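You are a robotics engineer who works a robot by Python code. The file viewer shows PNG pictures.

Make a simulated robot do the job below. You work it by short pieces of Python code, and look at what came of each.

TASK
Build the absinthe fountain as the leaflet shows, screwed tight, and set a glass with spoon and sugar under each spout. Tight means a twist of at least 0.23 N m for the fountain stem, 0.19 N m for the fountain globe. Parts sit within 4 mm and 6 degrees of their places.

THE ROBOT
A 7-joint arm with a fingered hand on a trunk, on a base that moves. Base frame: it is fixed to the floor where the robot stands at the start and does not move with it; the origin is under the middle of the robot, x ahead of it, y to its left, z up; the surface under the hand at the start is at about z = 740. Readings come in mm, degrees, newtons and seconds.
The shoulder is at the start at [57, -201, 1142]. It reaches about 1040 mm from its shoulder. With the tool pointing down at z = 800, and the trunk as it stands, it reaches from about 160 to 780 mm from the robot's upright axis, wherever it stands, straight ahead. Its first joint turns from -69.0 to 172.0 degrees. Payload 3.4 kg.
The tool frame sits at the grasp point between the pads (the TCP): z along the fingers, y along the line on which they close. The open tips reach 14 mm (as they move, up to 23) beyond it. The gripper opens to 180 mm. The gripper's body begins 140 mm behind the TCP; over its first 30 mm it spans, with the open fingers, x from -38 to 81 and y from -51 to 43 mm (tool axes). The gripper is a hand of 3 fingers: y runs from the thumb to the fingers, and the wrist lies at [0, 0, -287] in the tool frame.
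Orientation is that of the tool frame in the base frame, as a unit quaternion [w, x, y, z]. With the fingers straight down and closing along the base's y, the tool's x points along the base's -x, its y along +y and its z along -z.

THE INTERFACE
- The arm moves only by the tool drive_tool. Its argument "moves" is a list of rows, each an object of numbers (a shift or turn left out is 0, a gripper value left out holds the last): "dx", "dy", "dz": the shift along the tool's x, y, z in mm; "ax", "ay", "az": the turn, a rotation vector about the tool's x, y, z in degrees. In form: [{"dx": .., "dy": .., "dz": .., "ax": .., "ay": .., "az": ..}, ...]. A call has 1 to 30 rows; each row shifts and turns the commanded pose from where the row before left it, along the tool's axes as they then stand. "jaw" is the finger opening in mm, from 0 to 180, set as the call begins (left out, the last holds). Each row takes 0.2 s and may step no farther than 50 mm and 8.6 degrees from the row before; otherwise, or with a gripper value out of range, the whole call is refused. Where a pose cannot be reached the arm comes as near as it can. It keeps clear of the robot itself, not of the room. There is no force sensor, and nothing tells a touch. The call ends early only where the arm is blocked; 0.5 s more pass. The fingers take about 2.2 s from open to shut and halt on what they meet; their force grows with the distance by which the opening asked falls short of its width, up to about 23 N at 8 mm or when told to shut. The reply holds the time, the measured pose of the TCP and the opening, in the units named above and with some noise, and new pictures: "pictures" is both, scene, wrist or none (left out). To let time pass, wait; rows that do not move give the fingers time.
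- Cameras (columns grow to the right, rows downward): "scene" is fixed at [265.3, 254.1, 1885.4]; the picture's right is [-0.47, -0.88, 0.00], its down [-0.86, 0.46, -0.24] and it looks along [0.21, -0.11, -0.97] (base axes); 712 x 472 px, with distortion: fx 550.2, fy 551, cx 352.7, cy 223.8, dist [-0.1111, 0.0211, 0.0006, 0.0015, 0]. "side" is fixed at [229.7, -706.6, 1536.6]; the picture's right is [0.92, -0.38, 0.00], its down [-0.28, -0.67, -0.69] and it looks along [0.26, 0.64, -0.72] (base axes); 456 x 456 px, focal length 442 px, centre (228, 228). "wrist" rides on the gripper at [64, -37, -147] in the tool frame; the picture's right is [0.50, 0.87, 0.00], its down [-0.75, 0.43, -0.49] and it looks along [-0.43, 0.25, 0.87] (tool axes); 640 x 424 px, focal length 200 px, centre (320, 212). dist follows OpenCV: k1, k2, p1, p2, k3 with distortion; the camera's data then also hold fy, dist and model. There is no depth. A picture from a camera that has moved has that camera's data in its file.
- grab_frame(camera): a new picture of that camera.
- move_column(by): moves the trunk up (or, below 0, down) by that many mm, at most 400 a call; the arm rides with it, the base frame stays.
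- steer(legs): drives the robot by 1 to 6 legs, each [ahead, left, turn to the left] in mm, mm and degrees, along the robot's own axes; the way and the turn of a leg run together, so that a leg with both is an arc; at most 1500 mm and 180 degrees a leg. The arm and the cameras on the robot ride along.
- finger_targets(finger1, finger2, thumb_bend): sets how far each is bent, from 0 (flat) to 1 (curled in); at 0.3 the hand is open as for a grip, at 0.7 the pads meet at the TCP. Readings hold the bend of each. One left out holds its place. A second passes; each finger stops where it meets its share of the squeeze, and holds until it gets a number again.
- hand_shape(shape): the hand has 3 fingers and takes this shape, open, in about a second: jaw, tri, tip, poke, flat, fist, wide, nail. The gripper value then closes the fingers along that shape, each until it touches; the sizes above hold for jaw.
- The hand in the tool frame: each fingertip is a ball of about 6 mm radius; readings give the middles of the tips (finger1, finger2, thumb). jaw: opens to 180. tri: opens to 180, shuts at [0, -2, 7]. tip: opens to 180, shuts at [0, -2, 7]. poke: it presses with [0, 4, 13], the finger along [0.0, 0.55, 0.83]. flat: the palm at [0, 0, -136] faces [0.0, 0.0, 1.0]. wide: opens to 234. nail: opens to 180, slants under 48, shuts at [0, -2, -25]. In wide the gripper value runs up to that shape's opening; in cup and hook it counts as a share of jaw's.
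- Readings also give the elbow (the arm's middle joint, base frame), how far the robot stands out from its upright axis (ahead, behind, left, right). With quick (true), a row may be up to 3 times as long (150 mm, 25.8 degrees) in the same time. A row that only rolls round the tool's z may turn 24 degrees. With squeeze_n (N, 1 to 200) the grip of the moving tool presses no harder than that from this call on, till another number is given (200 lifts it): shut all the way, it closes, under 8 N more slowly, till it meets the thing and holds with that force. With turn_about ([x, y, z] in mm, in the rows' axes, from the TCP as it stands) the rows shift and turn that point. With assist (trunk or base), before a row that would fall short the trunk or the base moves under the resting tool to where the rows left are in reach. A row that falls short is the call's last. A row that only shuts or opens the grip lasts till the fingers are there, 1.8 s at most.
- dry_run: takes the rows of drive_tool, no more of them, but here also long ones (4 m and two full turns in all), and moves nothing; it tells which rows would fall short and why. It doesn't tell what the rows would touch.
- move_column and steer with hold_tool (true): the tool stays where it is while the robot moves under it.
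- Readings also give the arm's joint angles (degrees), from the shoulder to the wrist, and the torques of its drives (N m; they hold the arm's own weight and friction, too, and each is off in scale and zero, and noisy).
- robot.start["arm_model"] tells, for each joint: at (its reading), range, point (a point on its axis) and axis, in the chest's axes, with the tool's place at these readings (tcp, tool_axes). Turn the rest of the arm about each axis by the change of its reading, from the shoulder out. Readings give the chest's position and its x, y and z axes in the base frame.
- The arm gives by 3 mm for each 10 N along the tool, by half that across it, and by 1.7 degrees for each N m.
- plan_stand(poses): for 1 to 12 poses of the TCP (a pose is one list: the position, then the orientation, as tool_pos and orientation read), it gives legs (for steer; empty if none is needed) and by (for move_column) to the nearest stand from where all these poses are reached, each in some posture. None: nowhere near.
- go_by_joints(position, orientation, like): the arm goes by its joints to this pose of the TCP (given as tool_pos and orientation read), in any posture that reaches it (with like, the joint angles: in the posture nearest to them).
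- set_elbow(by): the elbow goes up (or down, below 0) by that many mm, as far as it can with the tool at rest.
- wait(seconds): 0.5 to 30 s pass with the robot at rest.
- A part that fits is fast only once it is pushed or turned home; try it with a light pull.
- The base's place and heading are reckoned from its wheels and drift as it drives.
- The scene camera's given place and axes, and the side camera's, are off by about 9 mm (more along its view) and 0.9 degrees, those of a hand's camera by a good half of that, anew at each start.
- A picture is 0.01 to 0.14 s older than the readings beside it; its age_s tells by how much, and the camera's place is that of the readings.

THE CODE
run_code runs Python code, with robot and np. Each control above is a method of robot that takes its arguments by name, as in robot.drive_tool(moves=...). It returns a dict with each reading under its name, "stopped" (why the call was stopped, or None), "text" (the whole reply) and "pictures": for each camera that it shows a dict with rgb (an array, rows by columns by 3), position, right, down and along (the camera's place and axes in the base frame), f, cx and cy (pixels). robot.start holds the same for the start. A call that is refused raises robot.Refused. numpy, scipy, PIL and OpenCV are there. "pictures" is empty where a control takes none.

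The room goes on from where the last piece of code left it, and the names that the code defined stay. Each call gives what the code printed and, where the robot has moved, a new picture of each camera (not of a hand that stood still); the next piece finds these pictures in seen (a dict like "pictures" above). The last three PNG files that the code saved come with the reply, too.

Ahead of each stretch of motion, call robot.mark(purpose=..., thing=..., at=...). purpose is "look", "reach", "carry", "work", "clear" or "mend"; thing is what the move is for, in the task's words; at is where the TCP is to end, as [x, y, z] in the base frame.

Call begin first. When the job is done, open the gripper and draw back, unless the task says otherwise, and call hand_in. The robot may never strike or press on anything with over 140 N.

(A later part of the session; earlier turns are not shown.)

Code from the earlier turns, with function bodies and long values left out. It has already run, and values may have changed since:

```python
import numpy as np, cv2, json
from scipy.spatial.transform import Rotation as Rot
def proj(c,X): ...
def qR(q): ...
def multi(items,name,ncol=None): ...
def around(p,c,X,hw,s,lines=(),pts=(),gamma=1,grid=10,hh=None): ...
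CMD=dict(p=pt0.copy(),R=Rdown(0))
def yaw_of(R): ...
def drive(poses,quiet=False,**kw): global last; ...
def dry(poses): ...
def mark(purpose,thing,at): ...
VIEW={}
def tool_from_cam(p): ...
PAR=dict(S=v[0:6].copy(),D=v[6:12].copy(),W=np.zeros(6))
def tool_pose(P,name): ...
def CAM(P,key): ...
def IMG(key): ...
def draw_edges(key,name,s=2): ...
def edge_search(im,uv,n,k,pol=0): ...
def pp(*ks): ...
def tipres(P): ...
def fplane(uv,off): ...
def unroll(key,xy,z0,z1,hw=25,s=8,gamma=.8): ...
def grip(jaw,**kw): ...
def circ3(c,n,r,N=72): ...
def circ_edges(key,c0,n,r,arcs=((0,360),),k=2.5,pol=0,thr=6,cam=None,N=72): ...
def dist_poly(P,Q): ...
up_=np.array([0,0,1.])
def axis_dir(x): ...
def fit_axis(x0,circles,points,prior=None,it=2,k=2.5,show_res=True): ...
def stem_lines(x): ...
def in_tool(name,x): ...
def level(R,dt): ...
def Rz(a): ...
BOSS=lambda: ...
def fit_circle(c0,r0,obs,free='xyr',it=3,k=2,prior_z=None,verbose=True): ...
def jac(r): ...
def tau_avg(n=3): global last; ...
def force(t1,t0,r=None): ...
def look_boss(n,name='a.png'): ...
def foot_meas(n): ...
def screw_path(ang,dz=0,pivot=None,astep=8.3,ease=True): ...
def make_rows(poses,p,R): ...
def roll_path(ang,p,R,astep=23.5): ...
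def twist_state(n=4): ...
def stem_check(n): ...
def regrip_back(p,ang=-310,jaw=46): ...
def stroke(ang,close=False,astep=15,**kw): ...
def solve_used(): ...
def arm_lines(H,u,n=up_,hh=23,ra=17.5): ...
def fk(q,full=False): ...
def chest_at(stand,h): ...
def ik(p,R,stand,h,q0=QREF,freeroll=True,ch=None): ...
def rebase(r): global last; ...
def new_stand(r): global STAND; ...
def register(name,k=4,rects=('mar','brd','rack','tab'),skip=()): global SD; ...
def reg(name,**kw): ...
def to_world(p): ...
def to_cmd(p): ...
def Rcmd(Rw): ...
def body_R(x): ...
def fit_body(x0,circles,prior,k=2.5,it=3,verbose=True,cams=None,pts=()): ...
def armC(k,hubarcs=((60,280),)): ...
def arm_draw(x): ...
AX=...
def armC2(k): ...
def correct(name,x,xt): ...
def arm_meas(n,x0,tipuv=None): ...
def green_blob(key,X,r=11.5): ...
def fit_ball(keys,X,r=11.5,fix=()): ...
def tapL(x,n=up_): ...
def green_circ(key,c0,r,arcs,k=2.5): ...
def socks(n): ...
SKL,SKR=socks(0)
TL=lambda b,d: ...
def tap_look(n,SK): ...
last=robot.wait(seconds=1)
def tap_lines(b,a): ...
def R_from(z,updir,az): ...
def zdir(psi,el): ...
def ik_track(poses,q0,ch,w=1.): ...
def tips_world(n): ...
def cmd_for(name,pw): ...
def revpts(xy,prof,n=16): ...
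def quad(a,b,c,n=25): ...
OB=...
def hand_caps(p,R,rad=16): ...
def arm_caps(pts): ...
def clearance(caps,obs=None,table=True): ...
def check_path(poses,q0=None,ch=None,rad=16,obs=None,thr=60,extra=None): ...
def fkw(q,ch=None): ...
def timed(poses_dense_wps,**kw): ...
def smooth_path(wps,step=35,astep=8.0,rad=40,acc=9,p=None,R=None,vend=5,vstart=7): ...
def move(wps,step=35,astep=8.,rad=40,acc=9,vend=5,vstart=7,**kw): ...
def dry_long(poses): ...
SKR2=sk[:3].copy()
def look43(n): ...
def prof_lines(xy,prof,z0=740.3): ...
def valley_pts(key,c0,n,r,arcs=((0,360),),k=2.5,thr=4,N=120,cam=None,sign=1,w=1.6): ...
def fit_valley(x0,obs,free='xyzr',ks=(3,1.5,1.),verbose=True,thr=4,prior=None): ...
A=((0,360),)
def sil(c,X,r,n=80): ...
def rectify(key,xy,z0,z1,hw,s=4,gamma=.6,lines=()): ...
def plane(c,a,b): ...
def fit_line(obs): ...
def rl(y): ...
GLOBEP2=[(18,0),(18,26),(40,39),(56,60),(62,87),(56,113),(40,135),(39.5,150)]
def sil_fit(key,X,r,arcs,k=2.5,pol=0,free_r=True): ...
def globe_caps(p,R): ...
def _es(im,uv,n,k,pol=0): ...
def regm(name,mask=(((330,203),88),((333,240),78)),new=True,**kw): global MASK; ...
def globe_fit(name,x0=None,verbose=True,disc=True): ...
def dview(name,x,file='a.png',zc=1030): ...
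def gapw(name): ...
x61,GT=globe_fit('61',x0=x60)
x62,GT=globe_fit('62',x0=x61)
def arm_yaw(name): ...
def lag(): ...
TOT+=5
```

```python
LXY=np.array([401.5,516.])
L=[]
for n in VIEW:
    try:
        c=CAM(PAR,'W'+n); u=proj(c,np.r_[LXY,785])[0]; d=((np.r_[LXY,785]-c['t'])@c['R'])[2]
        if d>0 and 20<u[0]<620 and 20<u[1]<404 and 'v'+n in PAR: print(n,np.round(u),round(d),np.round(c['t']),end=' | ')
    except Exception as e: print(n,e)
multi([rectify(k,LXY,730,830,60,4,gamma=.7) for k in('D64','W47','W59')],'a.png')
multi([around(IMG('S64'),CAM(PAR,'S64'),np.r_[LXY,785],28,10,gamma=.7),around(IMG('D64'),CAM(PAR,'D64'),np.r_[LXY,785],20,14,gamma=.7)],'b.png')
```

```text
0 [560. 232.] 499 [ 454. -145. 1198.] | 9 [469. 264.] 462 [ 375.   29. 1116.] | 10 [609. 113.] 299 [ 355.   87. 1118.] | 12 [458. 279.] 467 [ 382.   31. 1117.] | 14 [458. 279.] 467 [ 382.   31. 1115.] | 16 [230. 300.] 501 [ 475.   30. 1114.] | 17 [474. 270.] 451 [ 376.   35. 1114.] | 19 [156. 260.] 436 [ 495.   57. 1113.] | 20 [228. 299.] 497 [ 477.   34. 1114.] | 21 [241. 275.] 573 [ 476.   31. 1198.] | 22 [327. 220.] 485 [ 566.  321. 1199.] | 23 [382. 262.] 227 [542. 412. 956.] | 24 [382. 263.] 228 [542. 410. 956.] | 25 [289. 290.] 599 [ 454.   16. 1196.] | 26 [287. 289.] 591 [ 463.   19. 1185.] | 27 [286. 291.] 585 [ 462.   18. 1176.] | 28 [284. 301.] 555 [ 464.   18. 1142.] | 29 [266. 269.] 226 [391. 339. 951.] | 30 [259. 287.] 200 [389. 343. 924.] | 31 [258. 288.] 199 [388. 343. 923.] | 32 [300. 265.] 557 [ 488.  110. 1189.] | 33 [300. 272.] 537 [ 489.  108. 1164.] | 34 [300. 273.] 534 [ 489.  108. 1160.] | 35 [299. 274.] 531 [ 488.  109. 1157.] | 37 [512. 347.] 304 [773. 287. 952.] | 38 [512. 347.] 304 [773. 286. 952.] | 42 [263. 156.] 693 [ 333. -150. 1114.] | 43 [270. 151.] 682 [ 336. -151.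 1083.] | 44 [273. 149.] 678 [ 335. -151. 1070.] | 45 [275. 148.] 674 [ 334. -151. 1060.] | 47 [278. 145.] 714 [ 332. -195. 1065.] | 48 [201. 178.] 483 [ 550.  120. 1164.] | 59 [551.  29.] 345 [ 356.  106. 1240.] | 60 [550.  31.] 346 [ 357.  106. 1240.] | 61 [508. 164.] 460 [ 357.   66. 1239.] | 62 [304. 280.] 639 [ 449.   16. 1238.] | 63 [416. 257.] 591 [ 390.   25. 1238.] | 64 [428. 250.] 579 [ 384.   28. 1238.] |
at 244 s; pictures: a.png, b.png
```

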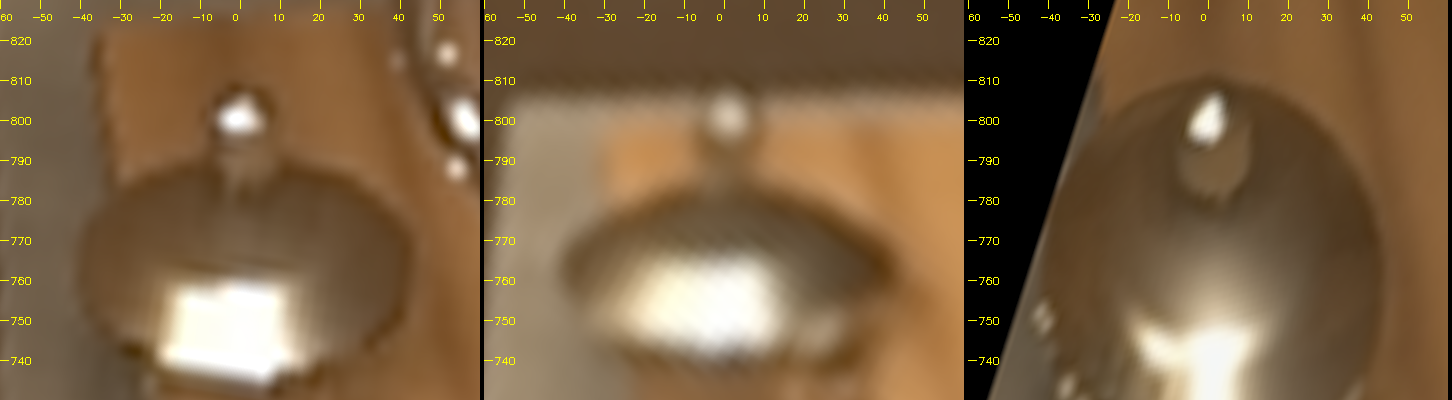

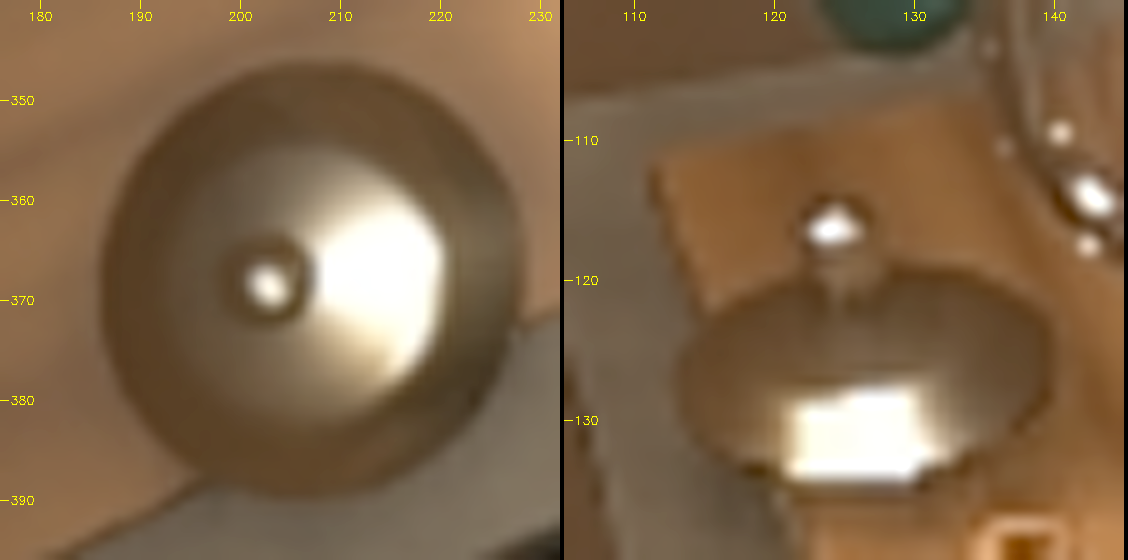

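```python
multi([rectify(k,LXY,710,830,60,4,gamma=.7) for k in('W23','W29','W30')],'a.png')
ld=fit_circle([402.5,516,764],42.5,[('S64',A,0),('D64',((-10,190),),0),('W23',A,0),('W30',A,0),('W59',A,0)],'xyzr',k=3)
ims=[]
for key in ('S64','W23','W30','W59'):
    c=CAM(PAR,key); d=((ld[:3]-c['t'])@c['R'])[2]; hw=int(c['fx']*60/d)+4
    ims.append(around(IMG(key),c,ld[:3]+[0,0,10],hw,max(2,int(220/hw)),gamma=.6,grid=10,lines=[circ3(ld[:3],up_,ld[3]),sil(c,np.r_[ld[:2],796.5],9)]))
multi(ims,'b.png')
```

```text
[402.65 516.26 764.71  43.13] sd [0.05 0.08 0.1  0.04] [(71, -0.03, 0.23), (43, 0.03, 0.36), (61, 0.1, 0.45), (64, 0.04, 0.46), (67, 0.02, 0.54)]
at 244 s; pictures: a.png, b.png
```

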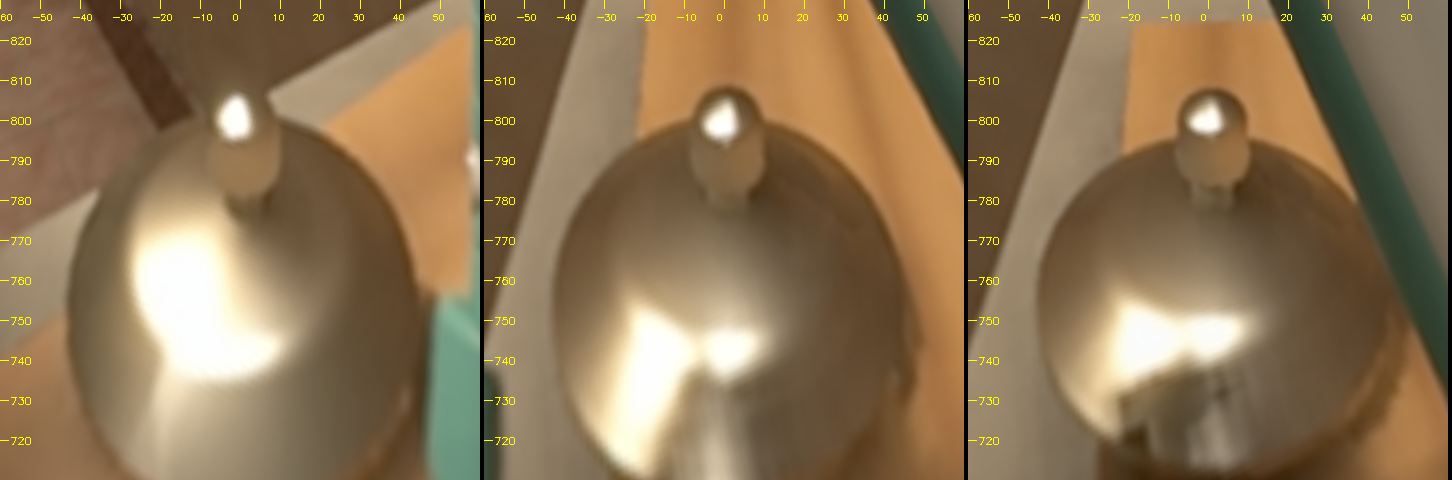

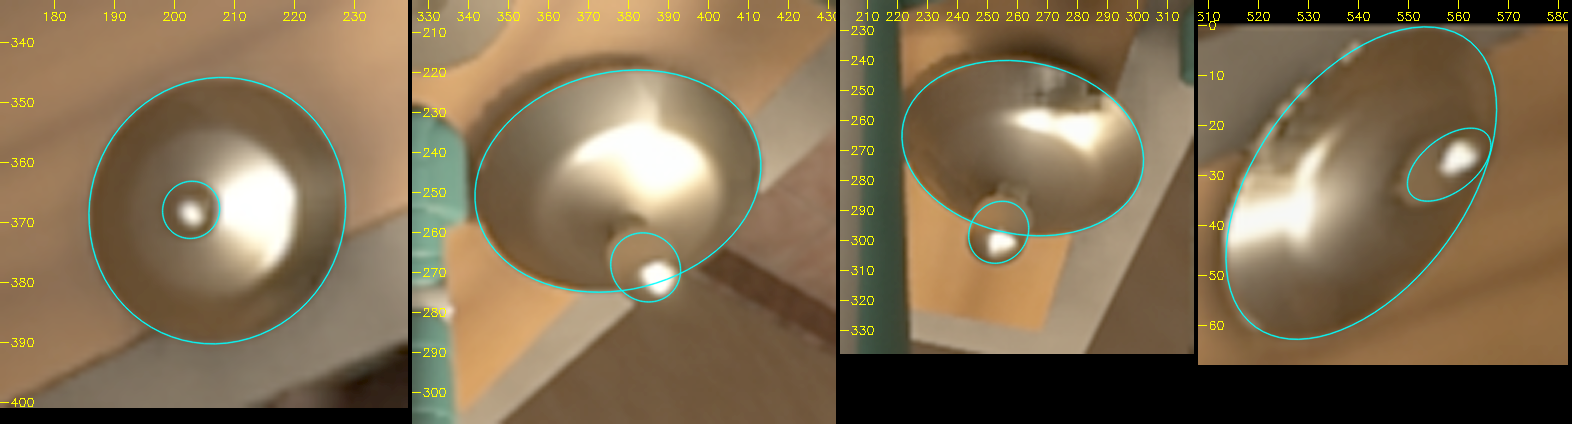

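```python
OB['globe']=revpts(AX[:2],[(r,z+1001.8) for r,z in GLOBEP2],24)
LXY=ld[:2].copy()
for roll in (-60,0,60,120):
    wps=[(to_cmd([AX[0],AX[1],1200]),None),(to_cmd([425,260,1190]),roll*.4),(to_cmd([405,500,930]),roll*.6),(to_cmd([*LXY,850]),None),(to_cmd([*LXY,803]),None)]
    ps=smooth_path(wps,step=36,rad=40,acc=7,vend=4)
    print(roll,yaw_of(ps[-1][1])); tr=check_path(ps[4:],rad=60,thr=120)
r=dry_long(ps)
```

```text
-60 -41.66874962613268
n 22 max ik err 209.9 end q [-65. 146.  -0. 123. -47.   2. 171.] elbow [ 594.  207. 1507.] min elbow z 1321
{'arm': (117, 'pad', 8), 'lid': (29, 'tip', 21), 'globe': (28, 'tip', 0), 'table': (49, 'tip', 21)}
0 18.331250373867313
n 22 max ik err 37.9 end q [  31.   37.  -74.  115. -141.   88.  166.] elbow [ 472.  164. 1126.] min elbow z 1126
{'stem': (60, 'elbow', 20), 'arm': (21, 'elbow', 20), 'lid': (29, 'tip', 21), 'globe': (-43, 'elbow', 20), 'table': (49, 'tip', 21)}
60 78.33125037386732
n 22 max ik err 37.9 end q [  85.   13. -140.  113. -121.   47.  148.] elbow [ 606.  370. 1344.] min elbow z 1321
{'lid': (29, 'tip', 21), 'globe': (28, 'tip', 0), 'table': (49, 'tip', 21)}
120 138.3312503738673
n 23 max ik err 37.7 end q [  86.   12. -141.  113. -121.   46.   89.] elbow [ 605.  377. 1349.] min elbow z 1325
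{'lid': (29, 'tip', 22), 'globe': (29, 'tip', 0), 'table': (49, 'tip', 22)}
would fall short: row 9, 10, 11, 12, 13 (row 9: joint 4 at its end (1 is at the shoulder); short by 17.0 mm and 5.0 degrees; another posture of the arm reaches the last pose; with assist the robot looks for a place from which the rows are in reach)
fingertips at the last pose, as now bent (base frame): [[421.0, 452.0, 795.0], [338.0, 527.0, 794.0], [443.0, 561.0, 795.0]]
at 244 s; pictures: scene, wrist, side
```

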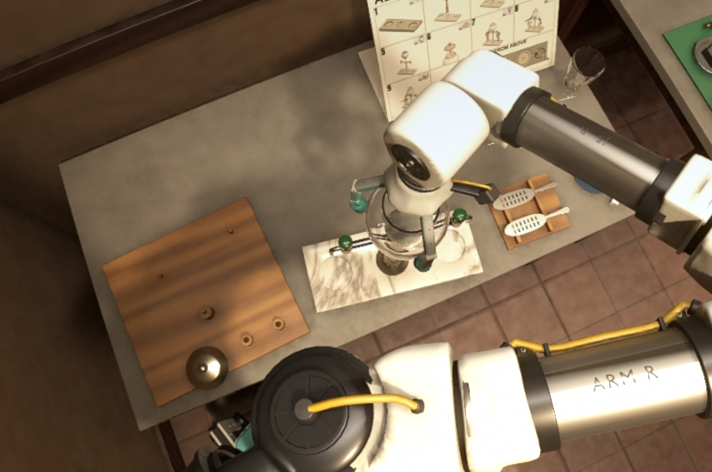

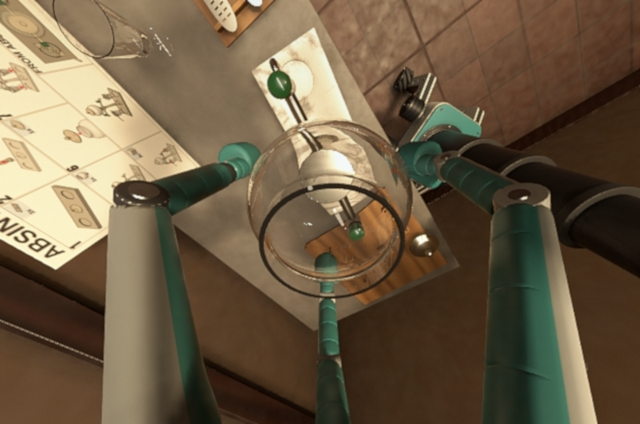

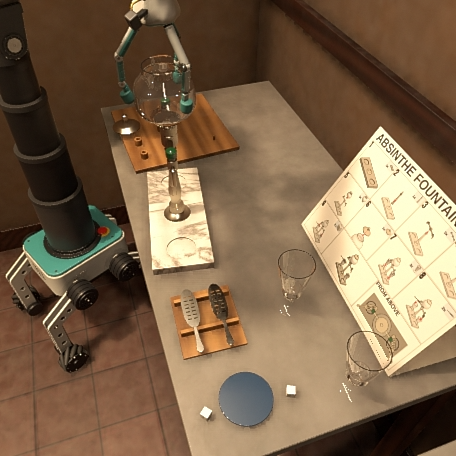

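```python
for roll in (80,130):
    wps=[(to_cmd([AX[0],AX[1],1190]),None),(to_cmd([520,200,1185]),roll*.25),(to_cmd([520,400,1050]),roll*.4),(to_cmd([415,508,900]),roll*.35),(to_cmd([*LXY,850]),None),(to_cmd([*LXY,803]),None)]
    ps=smooth_path(wps,step=36,rad=30,acc=7,vend=4)
    print(roll,yaw_of(ps[-1][1])); tr=check_path(ps,rad=76,thr=150)
for (p,R),t in zip(ps,tr): print(np.round(to_world(p)),np.round(t[0]),np.round(t[2][3]))
r=dry_long(ps)
```

```text
80 98.3312503738673
n 27 max ik err 0.0 end q [  46.   37.  -93.  114. -134.   80.   96.] elbow [ 529.  191. 1175.] min elbow z 1175
{'stem': (99, 'tip', 0), 'arm': (70, 'tip', 0), 'lid': (38, 'tip', 26), 'globe': (9, 'tip', 0), 'table': (49, 'tip', 26)}
130 148.33125037386733
n 27 max ik err 0.0 end q [  49.   37.  -95.  114. -133.   78.   48.] elbow [ 536.  196. 1183.] min elbow z 1183
{'stem': (99, 'tip', 0), 'arm': (71, 'tip', 0), 'lid': (38, 'tip', 26), 'globe': (9, 'tip', 0), 'table': (49, 'tip', 26)}
[ 428.   87. 1102.] [ 70. 136. -86. 135. -86.  73.  92.] [ 120.  -68. 1491.]
[ 428.   87. 1115.] [ 70. 137. -83. 135. -85.  75.  92.] [ 115.  -66. 1492.]
[ 428.   87. 1136.] [ 70. 138. -80. 135. -82.  78.  91.] [ 109.  -63. 1494.]
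[ 428.   87. 1163.] [ 71. 139. -75. 134. -78.  81.  90.] [ 103.  -60. 1496.]
[ 437.   98. 1187.] [ 70. 137. -70. 134. -75.  85.  90.] [ 118.  -65. 1497.]
[ 458.  124. 1188.] [ 69. 130. -67. 134. -76.  86.  89.] [ 161.  -78. 1491.]
[ 480.  151. 1187.] [ 68. 122. -64. 133. -77.  88.  89.] [ 210.  -86. 1480.]
[ 502.  178. 1186.] [ 68. 114. -61. 132. -78.  90.  88.] [ 261.  -89. 1465.]
[ 518.  206. 1179.] [ 67. 107. -60. 132. -80.  92.  86.] [ 307.  -85. 1449.]
[ 520.  235. 1161.] [ 66. 101. -61. 133. -83.  92.  85.] [ 343.  -77. 1434.]
[ 520.  264. 1142.] [ 65.  95. -62. 134. -86.  91.  84.] [ 379.  -66. 1417.]
[ 520.  293. 1122.] [ 65.  89. -63. 134. -89.  92.  83.] [ 414.  -50. 1398.]
[ 520.  322. 1102.] [ 64.  83. -65. 134. -93.  92.  81.] [ 447.  -29. 1378.]
[ 520.  351. 1083.] [ 63.  76. -67. 133. -96.  92.  78.] [ 477.   -5. 1358.]
[ 520.  380. 1063.] [  63.   70.  -69.  132. -100.   93.   74.] [ 502.   22. 1339.]
[ 513.  406. 1041.] [  62.   65.  -71.  131. -103.   92.   71.] [ 521.   47. 1321.]
[ 496.  424. 1016.] [  61.   61.  -74.  131. -107.   92.   67.] [ 532.   67. 1303.]
[479. 442. 992.] [  59.   57.  -77.  131. -111.   91.   64.] [ 540.   89. 1286.]
[462. 460. 967.] [  58.   52.  -81.  130. -115.   90.   60.] [ 547.  112. 1268.]
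[445. 478. 942.] [  57.   48.  -84.  129. -119.   89.   57.] [ 552.  136. 1250.]
[427. 495. 918.] [  56.   44.  -87.  127. -122.   88.   52.] [ 555.  162. 1234.]
[413. 509. 889.] [  54.   40.  -90.  124. -126.   86.   49.] [ 554.  181. 1217.]
[406. 514. 859.] [  52.   38.  -92.  121. -129.   84.   49.] [ 547.  189. 1202.]
[403. 516. 835.] [  50.   38.  -93.  118. -131.   82.   49.] [ 542.  193. 1193.]
[403. 516. 818.] [  49.   37.  -94.  116. -132.   80.   48.] [ 539.  194. 1187.]
[403. 516. 807.] [  49.   37.  -95.  115. -133.   79.   48.] [ 537.  196. 1184.]
[403. 516. 803.] [  49.   37.  -95.  114. -133.   78.   48.] [ 536.  196. 1183.]
every row is in reach
fingertips at the last pose, as now bent (base frame): [[431.0, 457.0, 795.0], [336.0, 516.0, 794.0], [434.0, 568.0, 795.0]]
at 244 s; pictures: scene, wrist, side
```

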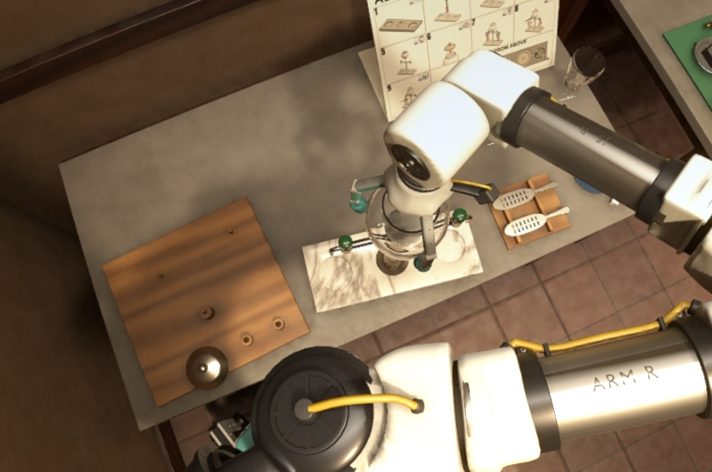

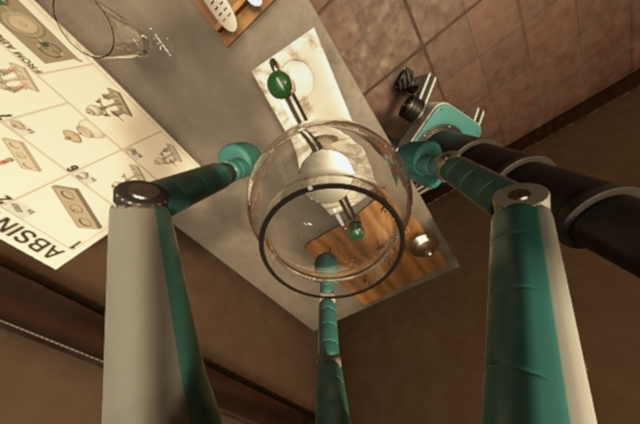

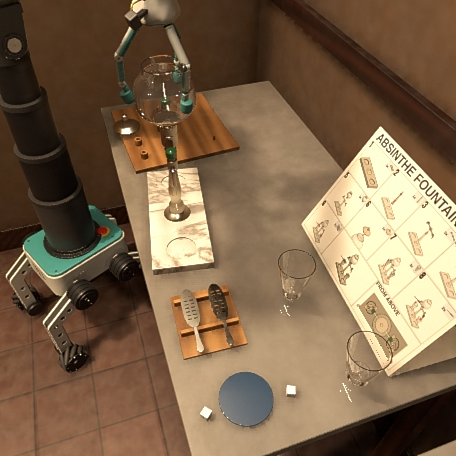

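```python
mark('clear','fountain globe',to_cmd([AX[0],AX[1],1190]))
p0,R0=CMD['p'].copy(),CMD['R'].copy()
wps=[(to_cmd([AX[0],AX[1],1195]),None),(to_cmd([520,200,1190]),30),(to_cmd([520,390,1070]),50),(to_cmd([485,440,1005]),20)]
ps=smooth_path(wps,step=36,rad=28,acc=7,vend=6)
tr=check_path(ps,rad=80,thr=150)
r=drive([(p0,R0)],jaw=148); print(r['fingertips'])
mark('reach','lid',to_cmd([*LXY,803]))
if r['finger_gap']>140:
    r=drive(ps); print(r['elbow'],tr[-1][2][3])
```

```text
n 20 max ik err 0.0 end q [  60.   57.  -76.  131. -109.   92.   65.] elbow [ 540.   86. 1291.] min elbow z 1291
{'stem': (102, 'tip', 0), 'arm': (70, 'tip', 0), 'globe': (12, 'tip', 0)}
t 245.7 pos [425.8, 85.3, 1094.8] err [-0.68  0.93  0.  ] rot [ 0.02 -0.11  0.08] gap 149.0 stop None
   q [69.5, 136.9, -86.5, 135.7, -87.6, 71.8, 93.0] tau [-5.08, 7.29, 5.07, -2.01, 0.89, 0.07, 0.0]
[[69.3, 39.8, 6.6], [-69.4, 40.0, 7.5], [0.5, -79.1, 8.7]]
t 250.5 pos [483.0, 437.3, 1004.2] err [ 1.39 -0.84 -0.8 ] rot [-0.06 -0.1  -0.34] gap 149.1 stop None
   q [51.8, 56.1, -67.3, 131.6, -112.2, 96.1, 64.5] tau [10.79, 7.43, 5.99, 1.98, 0.76, -0.16, -0.06]
[530.3, 90.7, 1268.6] [ 540.29   85.86 1291.  ]
at 251 s; pictures: scene, wrist, side
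```

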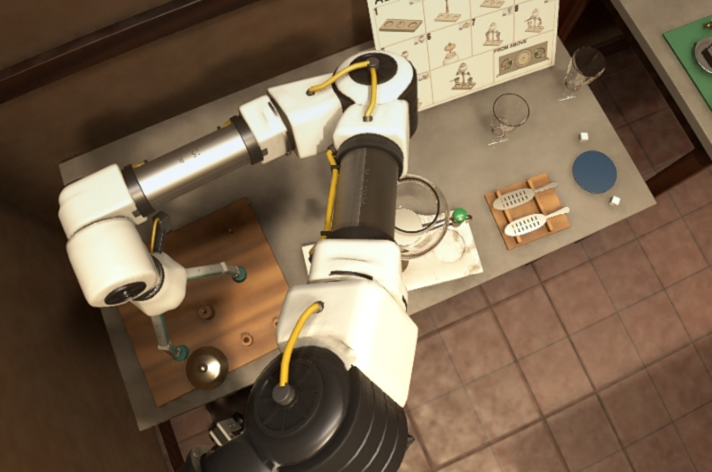

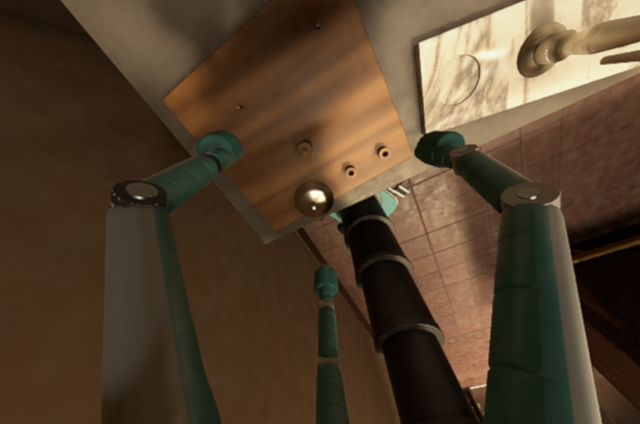

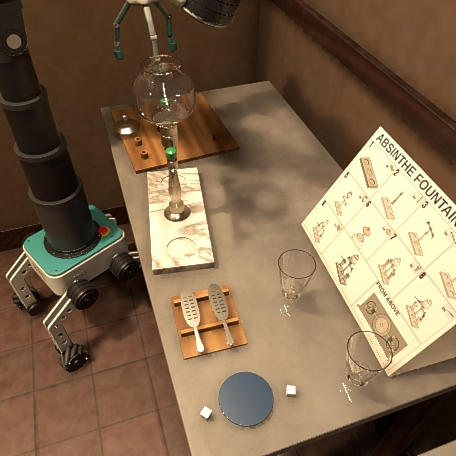

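```python
r=robot.set_elbow(by=140); print(r['stopped'],r['elbow'],r['joint angles']); last=r
reg('65')
wps=[(to_cmd([410,510,890]),20),(to_cmd([*LXY,845]),None)]
ps=smooth_path(wps,step=30,rad=25,acc=7,vend=3)
tr=check_path(ps+smooth_path([(to_cmd([*LXY,803]),None)],p=ps[-1][0],R=ps[-1][1]),rad=30,thr=150); dry(ps)
```

```text
None [578.6, 120.5, 1416.0] [91.0, 53.5, -115.1, 130.3, -106.1, 71.6, 73.4]
65 edges ['mar0', 'mar2', 'mar3', 'brd0', 'brd1', 'brd2', 'brd3', 'tab0', 'tab3'] stand [ 3.52  3.55 -0.28] dv [-0.29  0.07  0.77  0.02  0.08 -0.  ]
 tool [ 485.76  439.05 1003.6 ] cmd(world) [ 484.97  440.01 1005.  ] tilt [ 0.19 -0.03] yaw 118.1
n 16 max ik err 0.0 end q [  67.   28. -121.  110. -127.   62.   72.] elbow [ 588.  271. 1273.] min elbow z 1273
{'lid': (13, 'tip', 15), 'table': (49, 'tip', 15)}
every row is in reach
fingertips at the last pose, as now bent (base frame): [[426.0, 437.0, 837.0], [322.0, 530.0, 836.0], [454.0, 573.0, 836.0]]
at 253 s; pictures: scene, wrist, side
```

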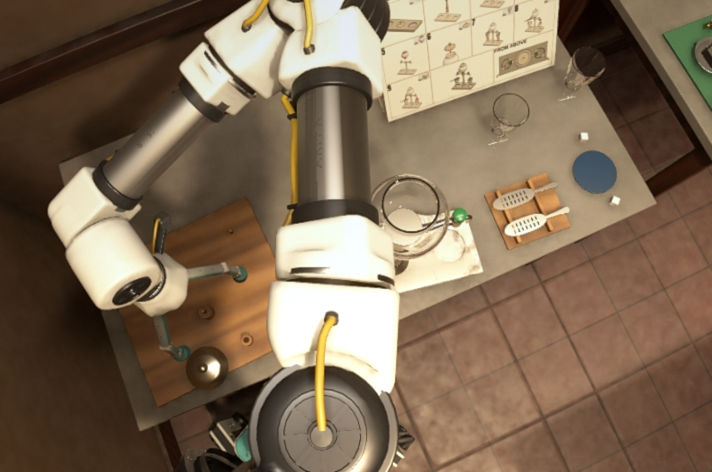

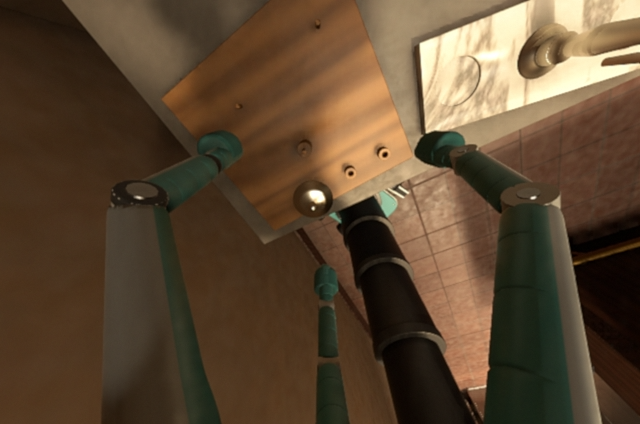

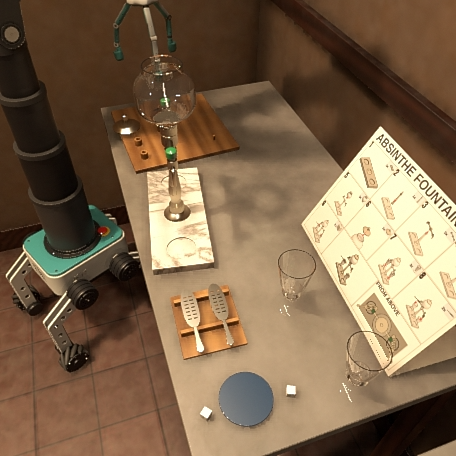

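```python
r=drive(ps,jaw=40); print(r['elbow'],r['chest position'])
reg('66')
l2=fit_circle(ld[:3],ld[3],[('W66',A,0)],'xy',k=3)
c=CAM(PAR,'W66')
multi([around(IMG('W66'),c,np.r_[LXY,780],55,7,gamma=.7,lines=[circ3(l2[:3],up_,l2[3]),sil(c,np.r_[l2[:2],796.5],9)])],'a.png')
```

```text
t 255.1 pos [400.1, 513.6, 843.8] err [ 1.18 -0.39 -1.2 ] rot [-0.12 -0.32 -0.17] gap 38.7 stop None
   q [72.3, 29.0, -119.5, 117.5, -124.4, 66.4, 74.6] tau [14.1, 1.13, 5.66, 2.61, 0.68, 0.25, 0.06]
[601.7, 271.3, 1293.4] [142.2, 471.7, 1416.2]
66 edges ['mar0', 'mar3', 'brd0', 'brd1', 'brd3', 'tab0', 'tab3'] stand [ 3.57  3.61 -0.28] dv [ 0.76  1.    0.12 -0.06  0.05  0.11]
 tool [405.03 516.62 844.13] cmd(world) [402.7  516.32 845.  ] tilt [ 0.23 -0.14] yaw 137.9
[402.58 516.53 764.71  43.13] sd [0.08 0.09] [(50, -0.04, 0.28)]
at 255 s; pictures: scene, wrist, side, a.png
```

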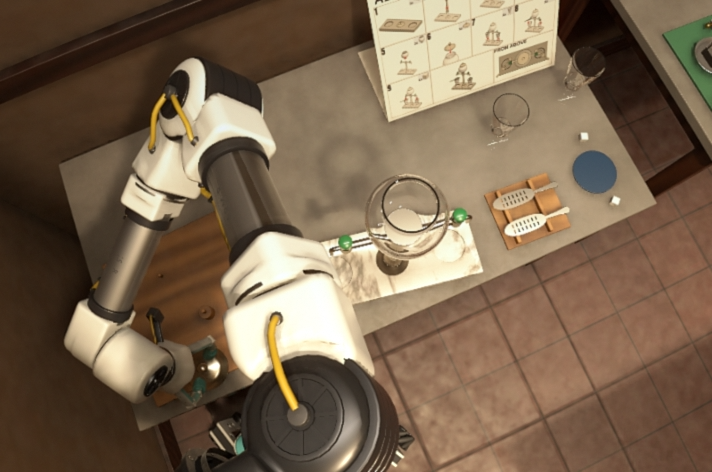

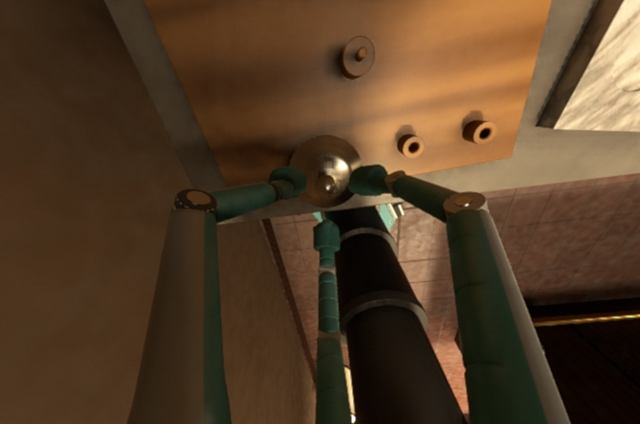

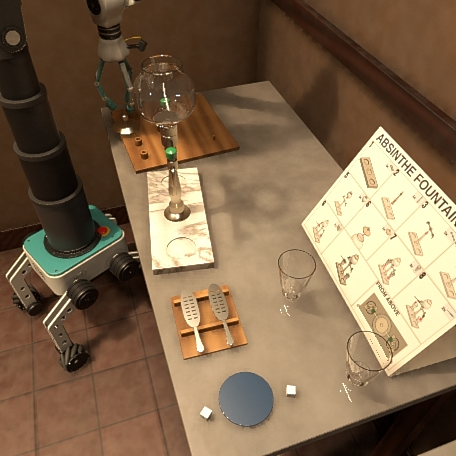

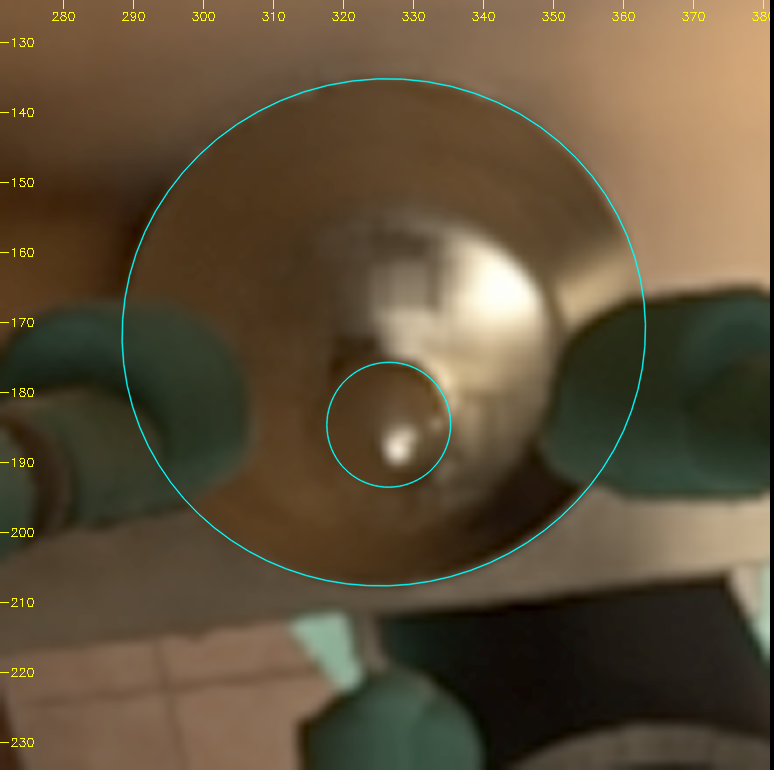

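```python
pt=cmd_for('66',[l2[0]+.4,l2[1],802.5])
r=move([(pt,None)],step=14,acc=4,vstart=6,vend=2,jaw=32)
reg('67')
l3=fit_circle(l2[:3],l2[3],[('W67',((200,340),),0)],'xy',k=3)
c=CAM(PAR,'W67')
multi([around(IMG('W67'),c,np.r_[LXY,780],60,7,gamma=.6,lines=[circ3(l2[:3],up_,l2[3]),sil(c,np.r_[l2[:2],796.5],9)])],'a.png')
print(r['fingertips'])
```

```text
t 256.7 pos [398.5, 514.4, 802.8] err [ 1.63  0.51 -0.57] rot [-0.12 -0.32 -0.17] gap 31.7 stop None
   q [67.8, 27.7, -120.4, 112.2, -127.8, 63.9, 73.6] tau [13.98, 2.44, 4.77, 3.56, 0.77, 0.06, -0.01]
67 edges ['mar0', 'mar3', 'brd0', 'brd1', 'brd3', 'tab0'] stand [ 3.56  3.64 -0.28] dv [-0.15  0.33 -0.51 -0.15  0.12 -0.01]
 tool [402.56 517.13 802.14] cmd(world) [400.64 516.25 803.37] tilt [ 0.2  -0.15] yaw 137.9
[402.87 516.82 764.71  43.13] sd [0.08 0.1 ] [(24, -0.08, 0.36)]
[[18.9, 10.5, 6.9], [-18.4, 11.5, 6.6], [0.8, -22.3, 7.4]]
at 257 s; pictures: scene, wrist, side, a.png
```

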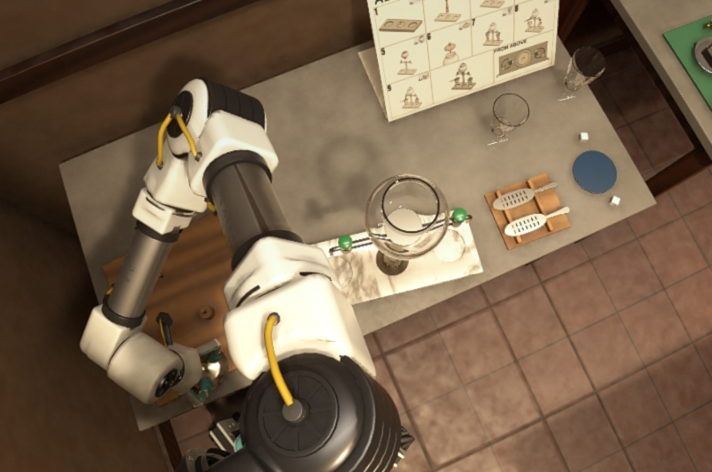

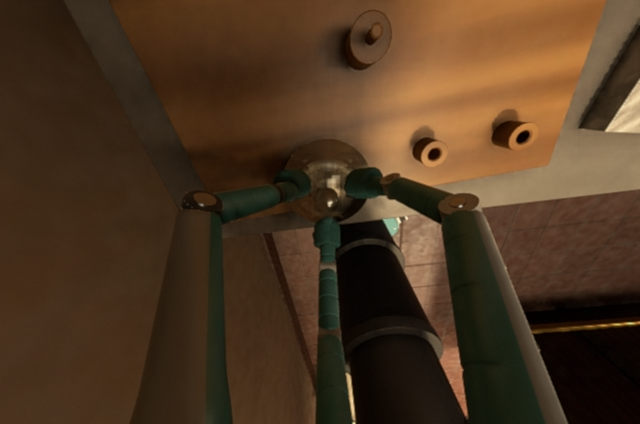

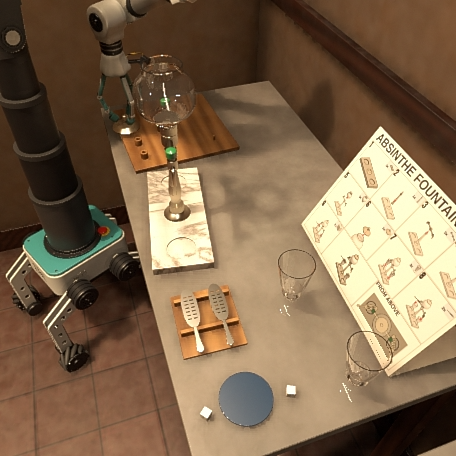

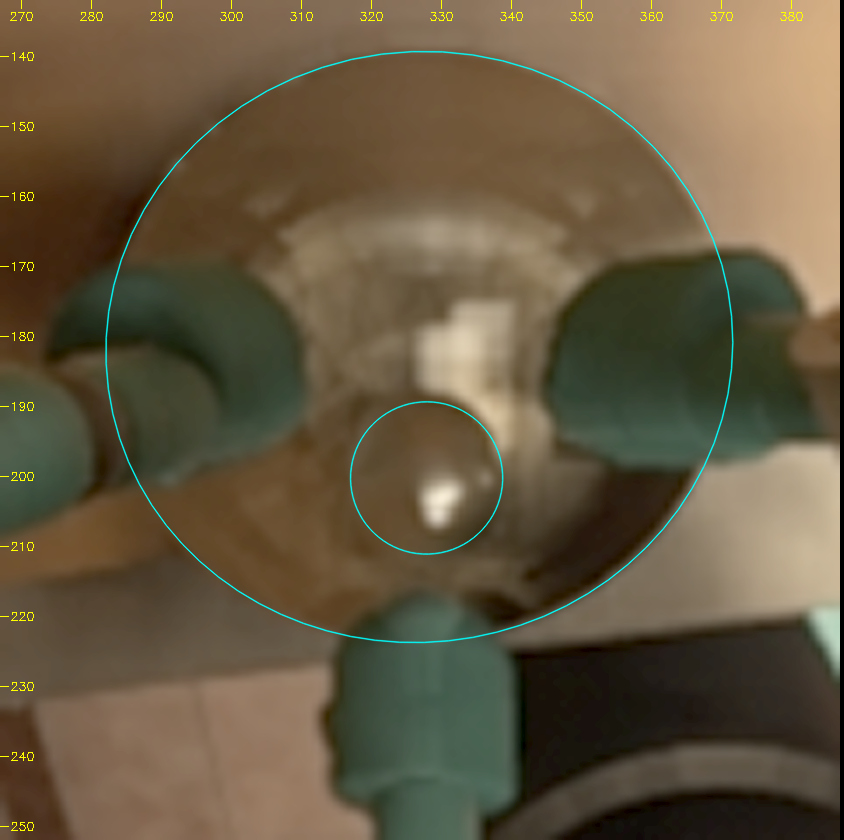

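```python
r=grip(0,squeeze_n=10)
mark('carry','lid',to_cmd([AX[0],AX[1],1193]))
if r['finger_gap']>10:
    r=move([(CMD['p']+[4,-3,35],None)],step=14,acc=4,vstart=3,vend=6)
    reg('68'); print(r['fingertips'])
    p,R=tool_pose(PAR,'68'); c=CAM(PAR,'W68')
    def lid_fit(name,x0,arcs=A):
        key='W'+name; p,R=tool_pose(PAR,name)
        x=fit_body(x0,[(key,(0,0,-31.8),43.13,arcs,0)],[.7,.7,1.5,6,6,.1],k=3)
        print(' in tool knob',R.T@(x[:3]-p),'axis',(R.T@axis_dir(x))[:2]*57.3,'rim centre',x[:3]-31.8*axis_dir(x)); return x
    xl=lid_fit('68',np.r_[p+R@[0,0,6],0,0,0],((190,350),(30,75),(105,150)))
    Rb=body_R(xl)
    multi([around(IMG('W68'),c,xl[:3]-[0,0,16],60,7,gamma=.6),around(IMG('W68'),c,xl[:3]-[0,0,16],60,7,gamma=.6,lines=[circ3(xl[:3]-31.8*Rb[:,2],Rb[:,2],43.13),sil(c,xl[:3],9)])],'a.png')
```

```text
t 257.9 pos [398.9, 514.1, 802.9] err [ 2.03  0.21 -0.47] rot [-0.08 -0.21 -0.17] gap 12.5 stop None
   q [67.9, 27.8, -120.4, 112.3, -127.8, 63.8, 73.6] tau [12.59, 0.59, 4.89, 2.48, 0.71, 0.2, 0.06]
   [[11.9, 6.8, 7.0], [-12.0, 5.5, 7.7], [0.2, -12.3, 7.3]] [0.67, 0.67, 0.67]
t 259.3 pos [400.9, 510.5, 836.9] err [ 0.03 -0.39 -1.47] rot [-0.02 -0.36 -0.17] gap 13.9 stop None
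   q [70.8, 29.8, -118.9, 116.9, -125.5, 66.4, 73.7] tau [14.34, 1.73, 5.87, 2.98, 0.9, 0.06, -0.13]
68 edges ['mar0', 'mar3', 'brd0', 'brd1', 'brd3', 'tab0'] stand [ 3.56  3.66 -0.28] dv [ 0.31  0.73 -0.03 -0.05  0.05  0.17]
 tool [405.38 514.18 836.6 ] cmd(world) [404.63 513.27 838.37] tilt [ 0.21 -0.14] yaw 137.9
[[10.8, 7.0, 7.3], [-12.0, 5.5, 7.7], [0.2, -12.3, 7.3]]
fit [405.62 513.79 830.44   0.07   0.31   0.  ] sd [0.4  0.49 0.67 0.88 0.79 0.1 ] [(27, 0.0, 0.25)]
 in tool knob [0.41 0.13 6.16] axis [ 0.09 -0.31] rim centre [405.59 513.62 798.64]
at 259 s; pictures: scene, wrist, side, a.png
```

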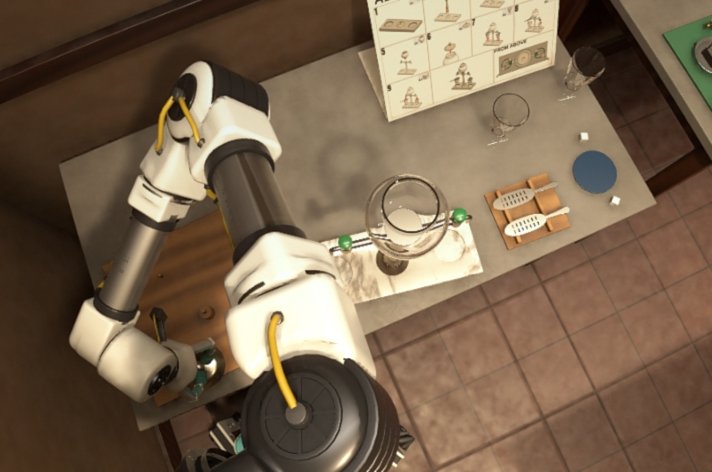

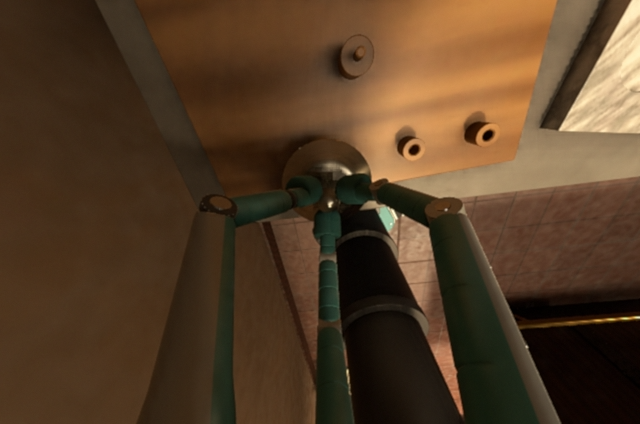

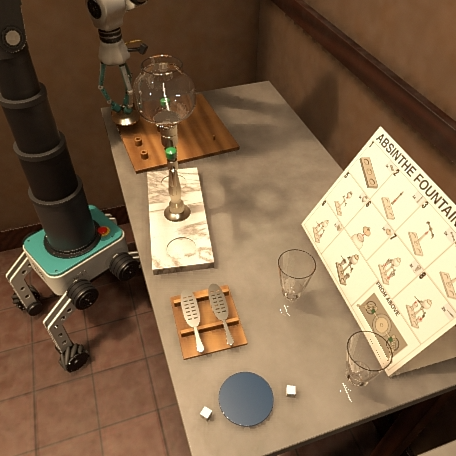

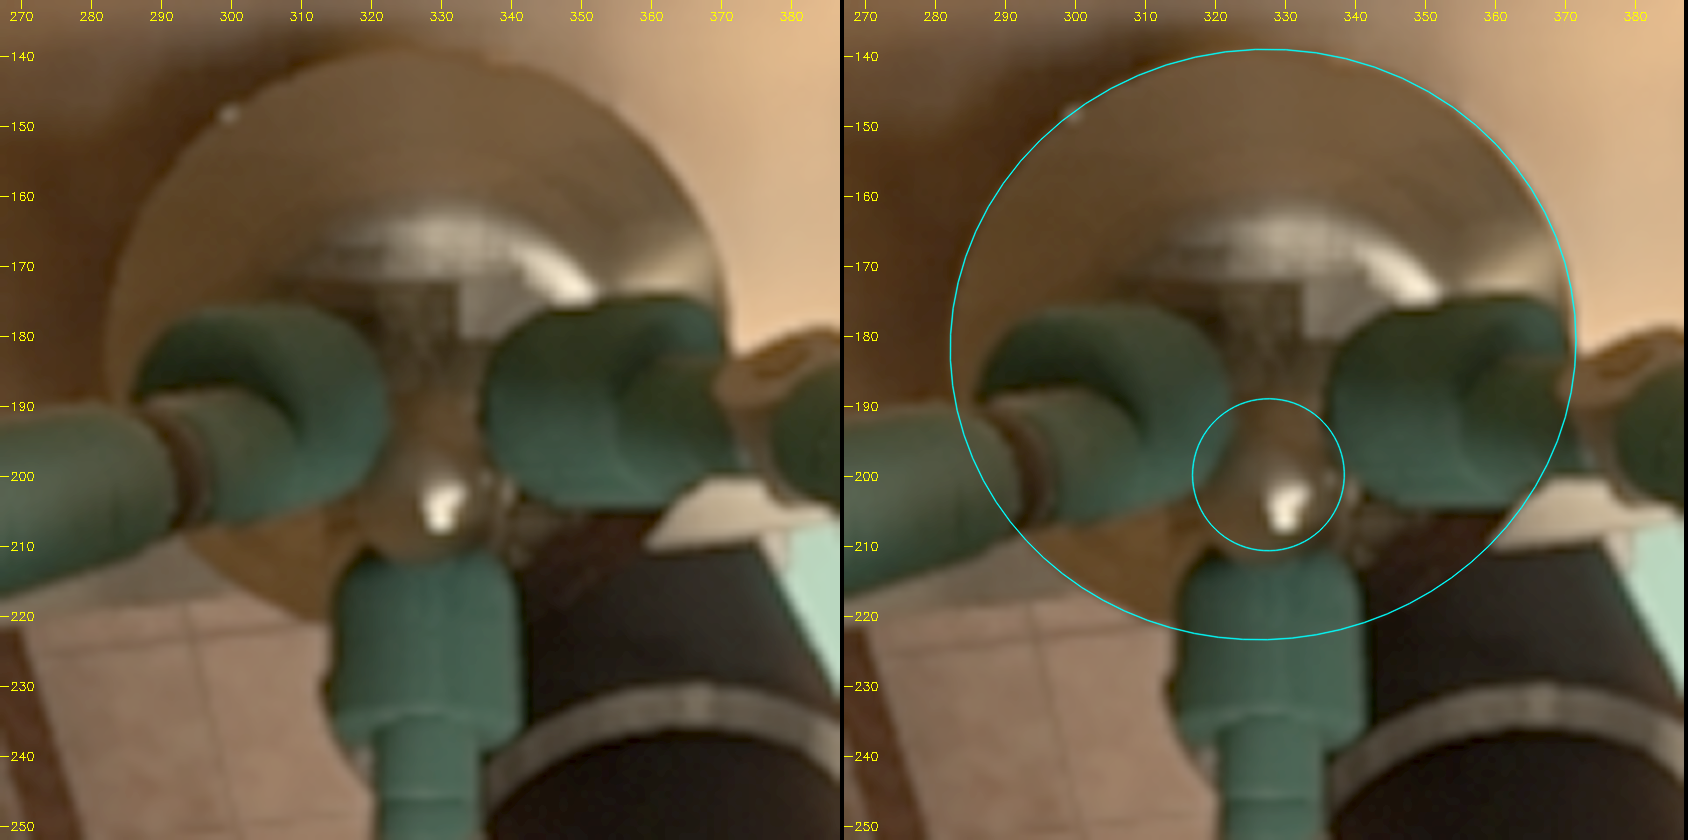

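```python
def lid_caps(p,R): return [(p+R@[x,y,40],p+R@[x,y,40],10,'lidb') for x,y in [(34*np.cos(a),34*np.sin(a)) for a in np.arange(0,6.28,.5)]]
OB.pop('lid',None)
roll=-110
wps=[(to_cmd([425,495,915]),roll*.1),(to_cmd([515,400,1070]),roll*.35),(to_cmd([515,220,1228]),roll*.35),(to_cmd([AX[0]+4,AX[1]+6,1228]),roll*.2),(to_cmd([AX[0],AX[1],1214]),None)]
ps=smooth_path(wps,step=36,rad=28,acc=7,vend=3)
tr=check_path(ps,rad=14,thr=150,extra=lid_caps)
for (p,R),t in list(zip(ps,tr))[::2]: print(np.round(to_world(p)),np.round(t[0]),np.round(t[2][3]))
r=dry_long(ps)
```

```text
n 24 max ik err 0.0 end q [106. 132. -80. 132. -83. 113.  85.] elbow [ 141.  -75. 1358.] min elbow z 1294
{'arm': (121, 'lidb', 13), 'globe': (13, 'lidb', 23), 'table': (55, 'lidb', 0)}
[406. 512. 845.] [  72.   31. -119.  117. -124.   66.   73.] [ 596.  255. 1294.]
[415. 504. 877.] [  74.   35. -117.  121. -121.   68.   76.] [ 599.  236. 1314.]
[435. 484. 932.] [  80.   42. -114.  127. -116.   71.   80.] [ 598.  193. 1349.]
[466. 451. 986.] [  85.   52. -111.  130. -109.   74.   84.] [ 579.  130. 1384.]
[ 498.  418. 1041.] [  91.   62. -108.  132. -101.   77.   87.] [ 547.   73. 1411.]
[ 515.  375. 1092.] [  97.   73. -104.  133.  -94.   83.   89.] [ 501.   19. 1425.]
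[ 515.  321. 1139.] [ 102.   85. -100.  135.  -88.   90.   91.] [ 439.  -30. 1425.]
[ 515.  268. 1186.] [106.  95. -95. 134. -83.  99.  92.] [ 381.  -60. 1414.]
[ 508.  212. 1226.] [110. 103. -89. 132. -80. 108.  93.] [ 328.  -78. 1398.]
[ 470.  152. 1228.] [111. 116. -85. 133. -80. 113.  92.] [ 245.  -87. 1369.]
[ 441.  107. 1227.] [106. 127. -79. 132. -81. 114.  88.] [ 174.  -83. 1365.]
[ 429.   88. 1217.] [106. 131. -80. 132. -83. 113.  85.] [ 143.  -76. 1359.]
every row is in reach
fingertips at the last pose, as now bent (base frame): [[412.0, 86.0, 1206.0], [432.0, 95.0, 1207.0], [430.0, 74.0, 1207.0]]
at 259 s; pictures: scene, wrist, side
```

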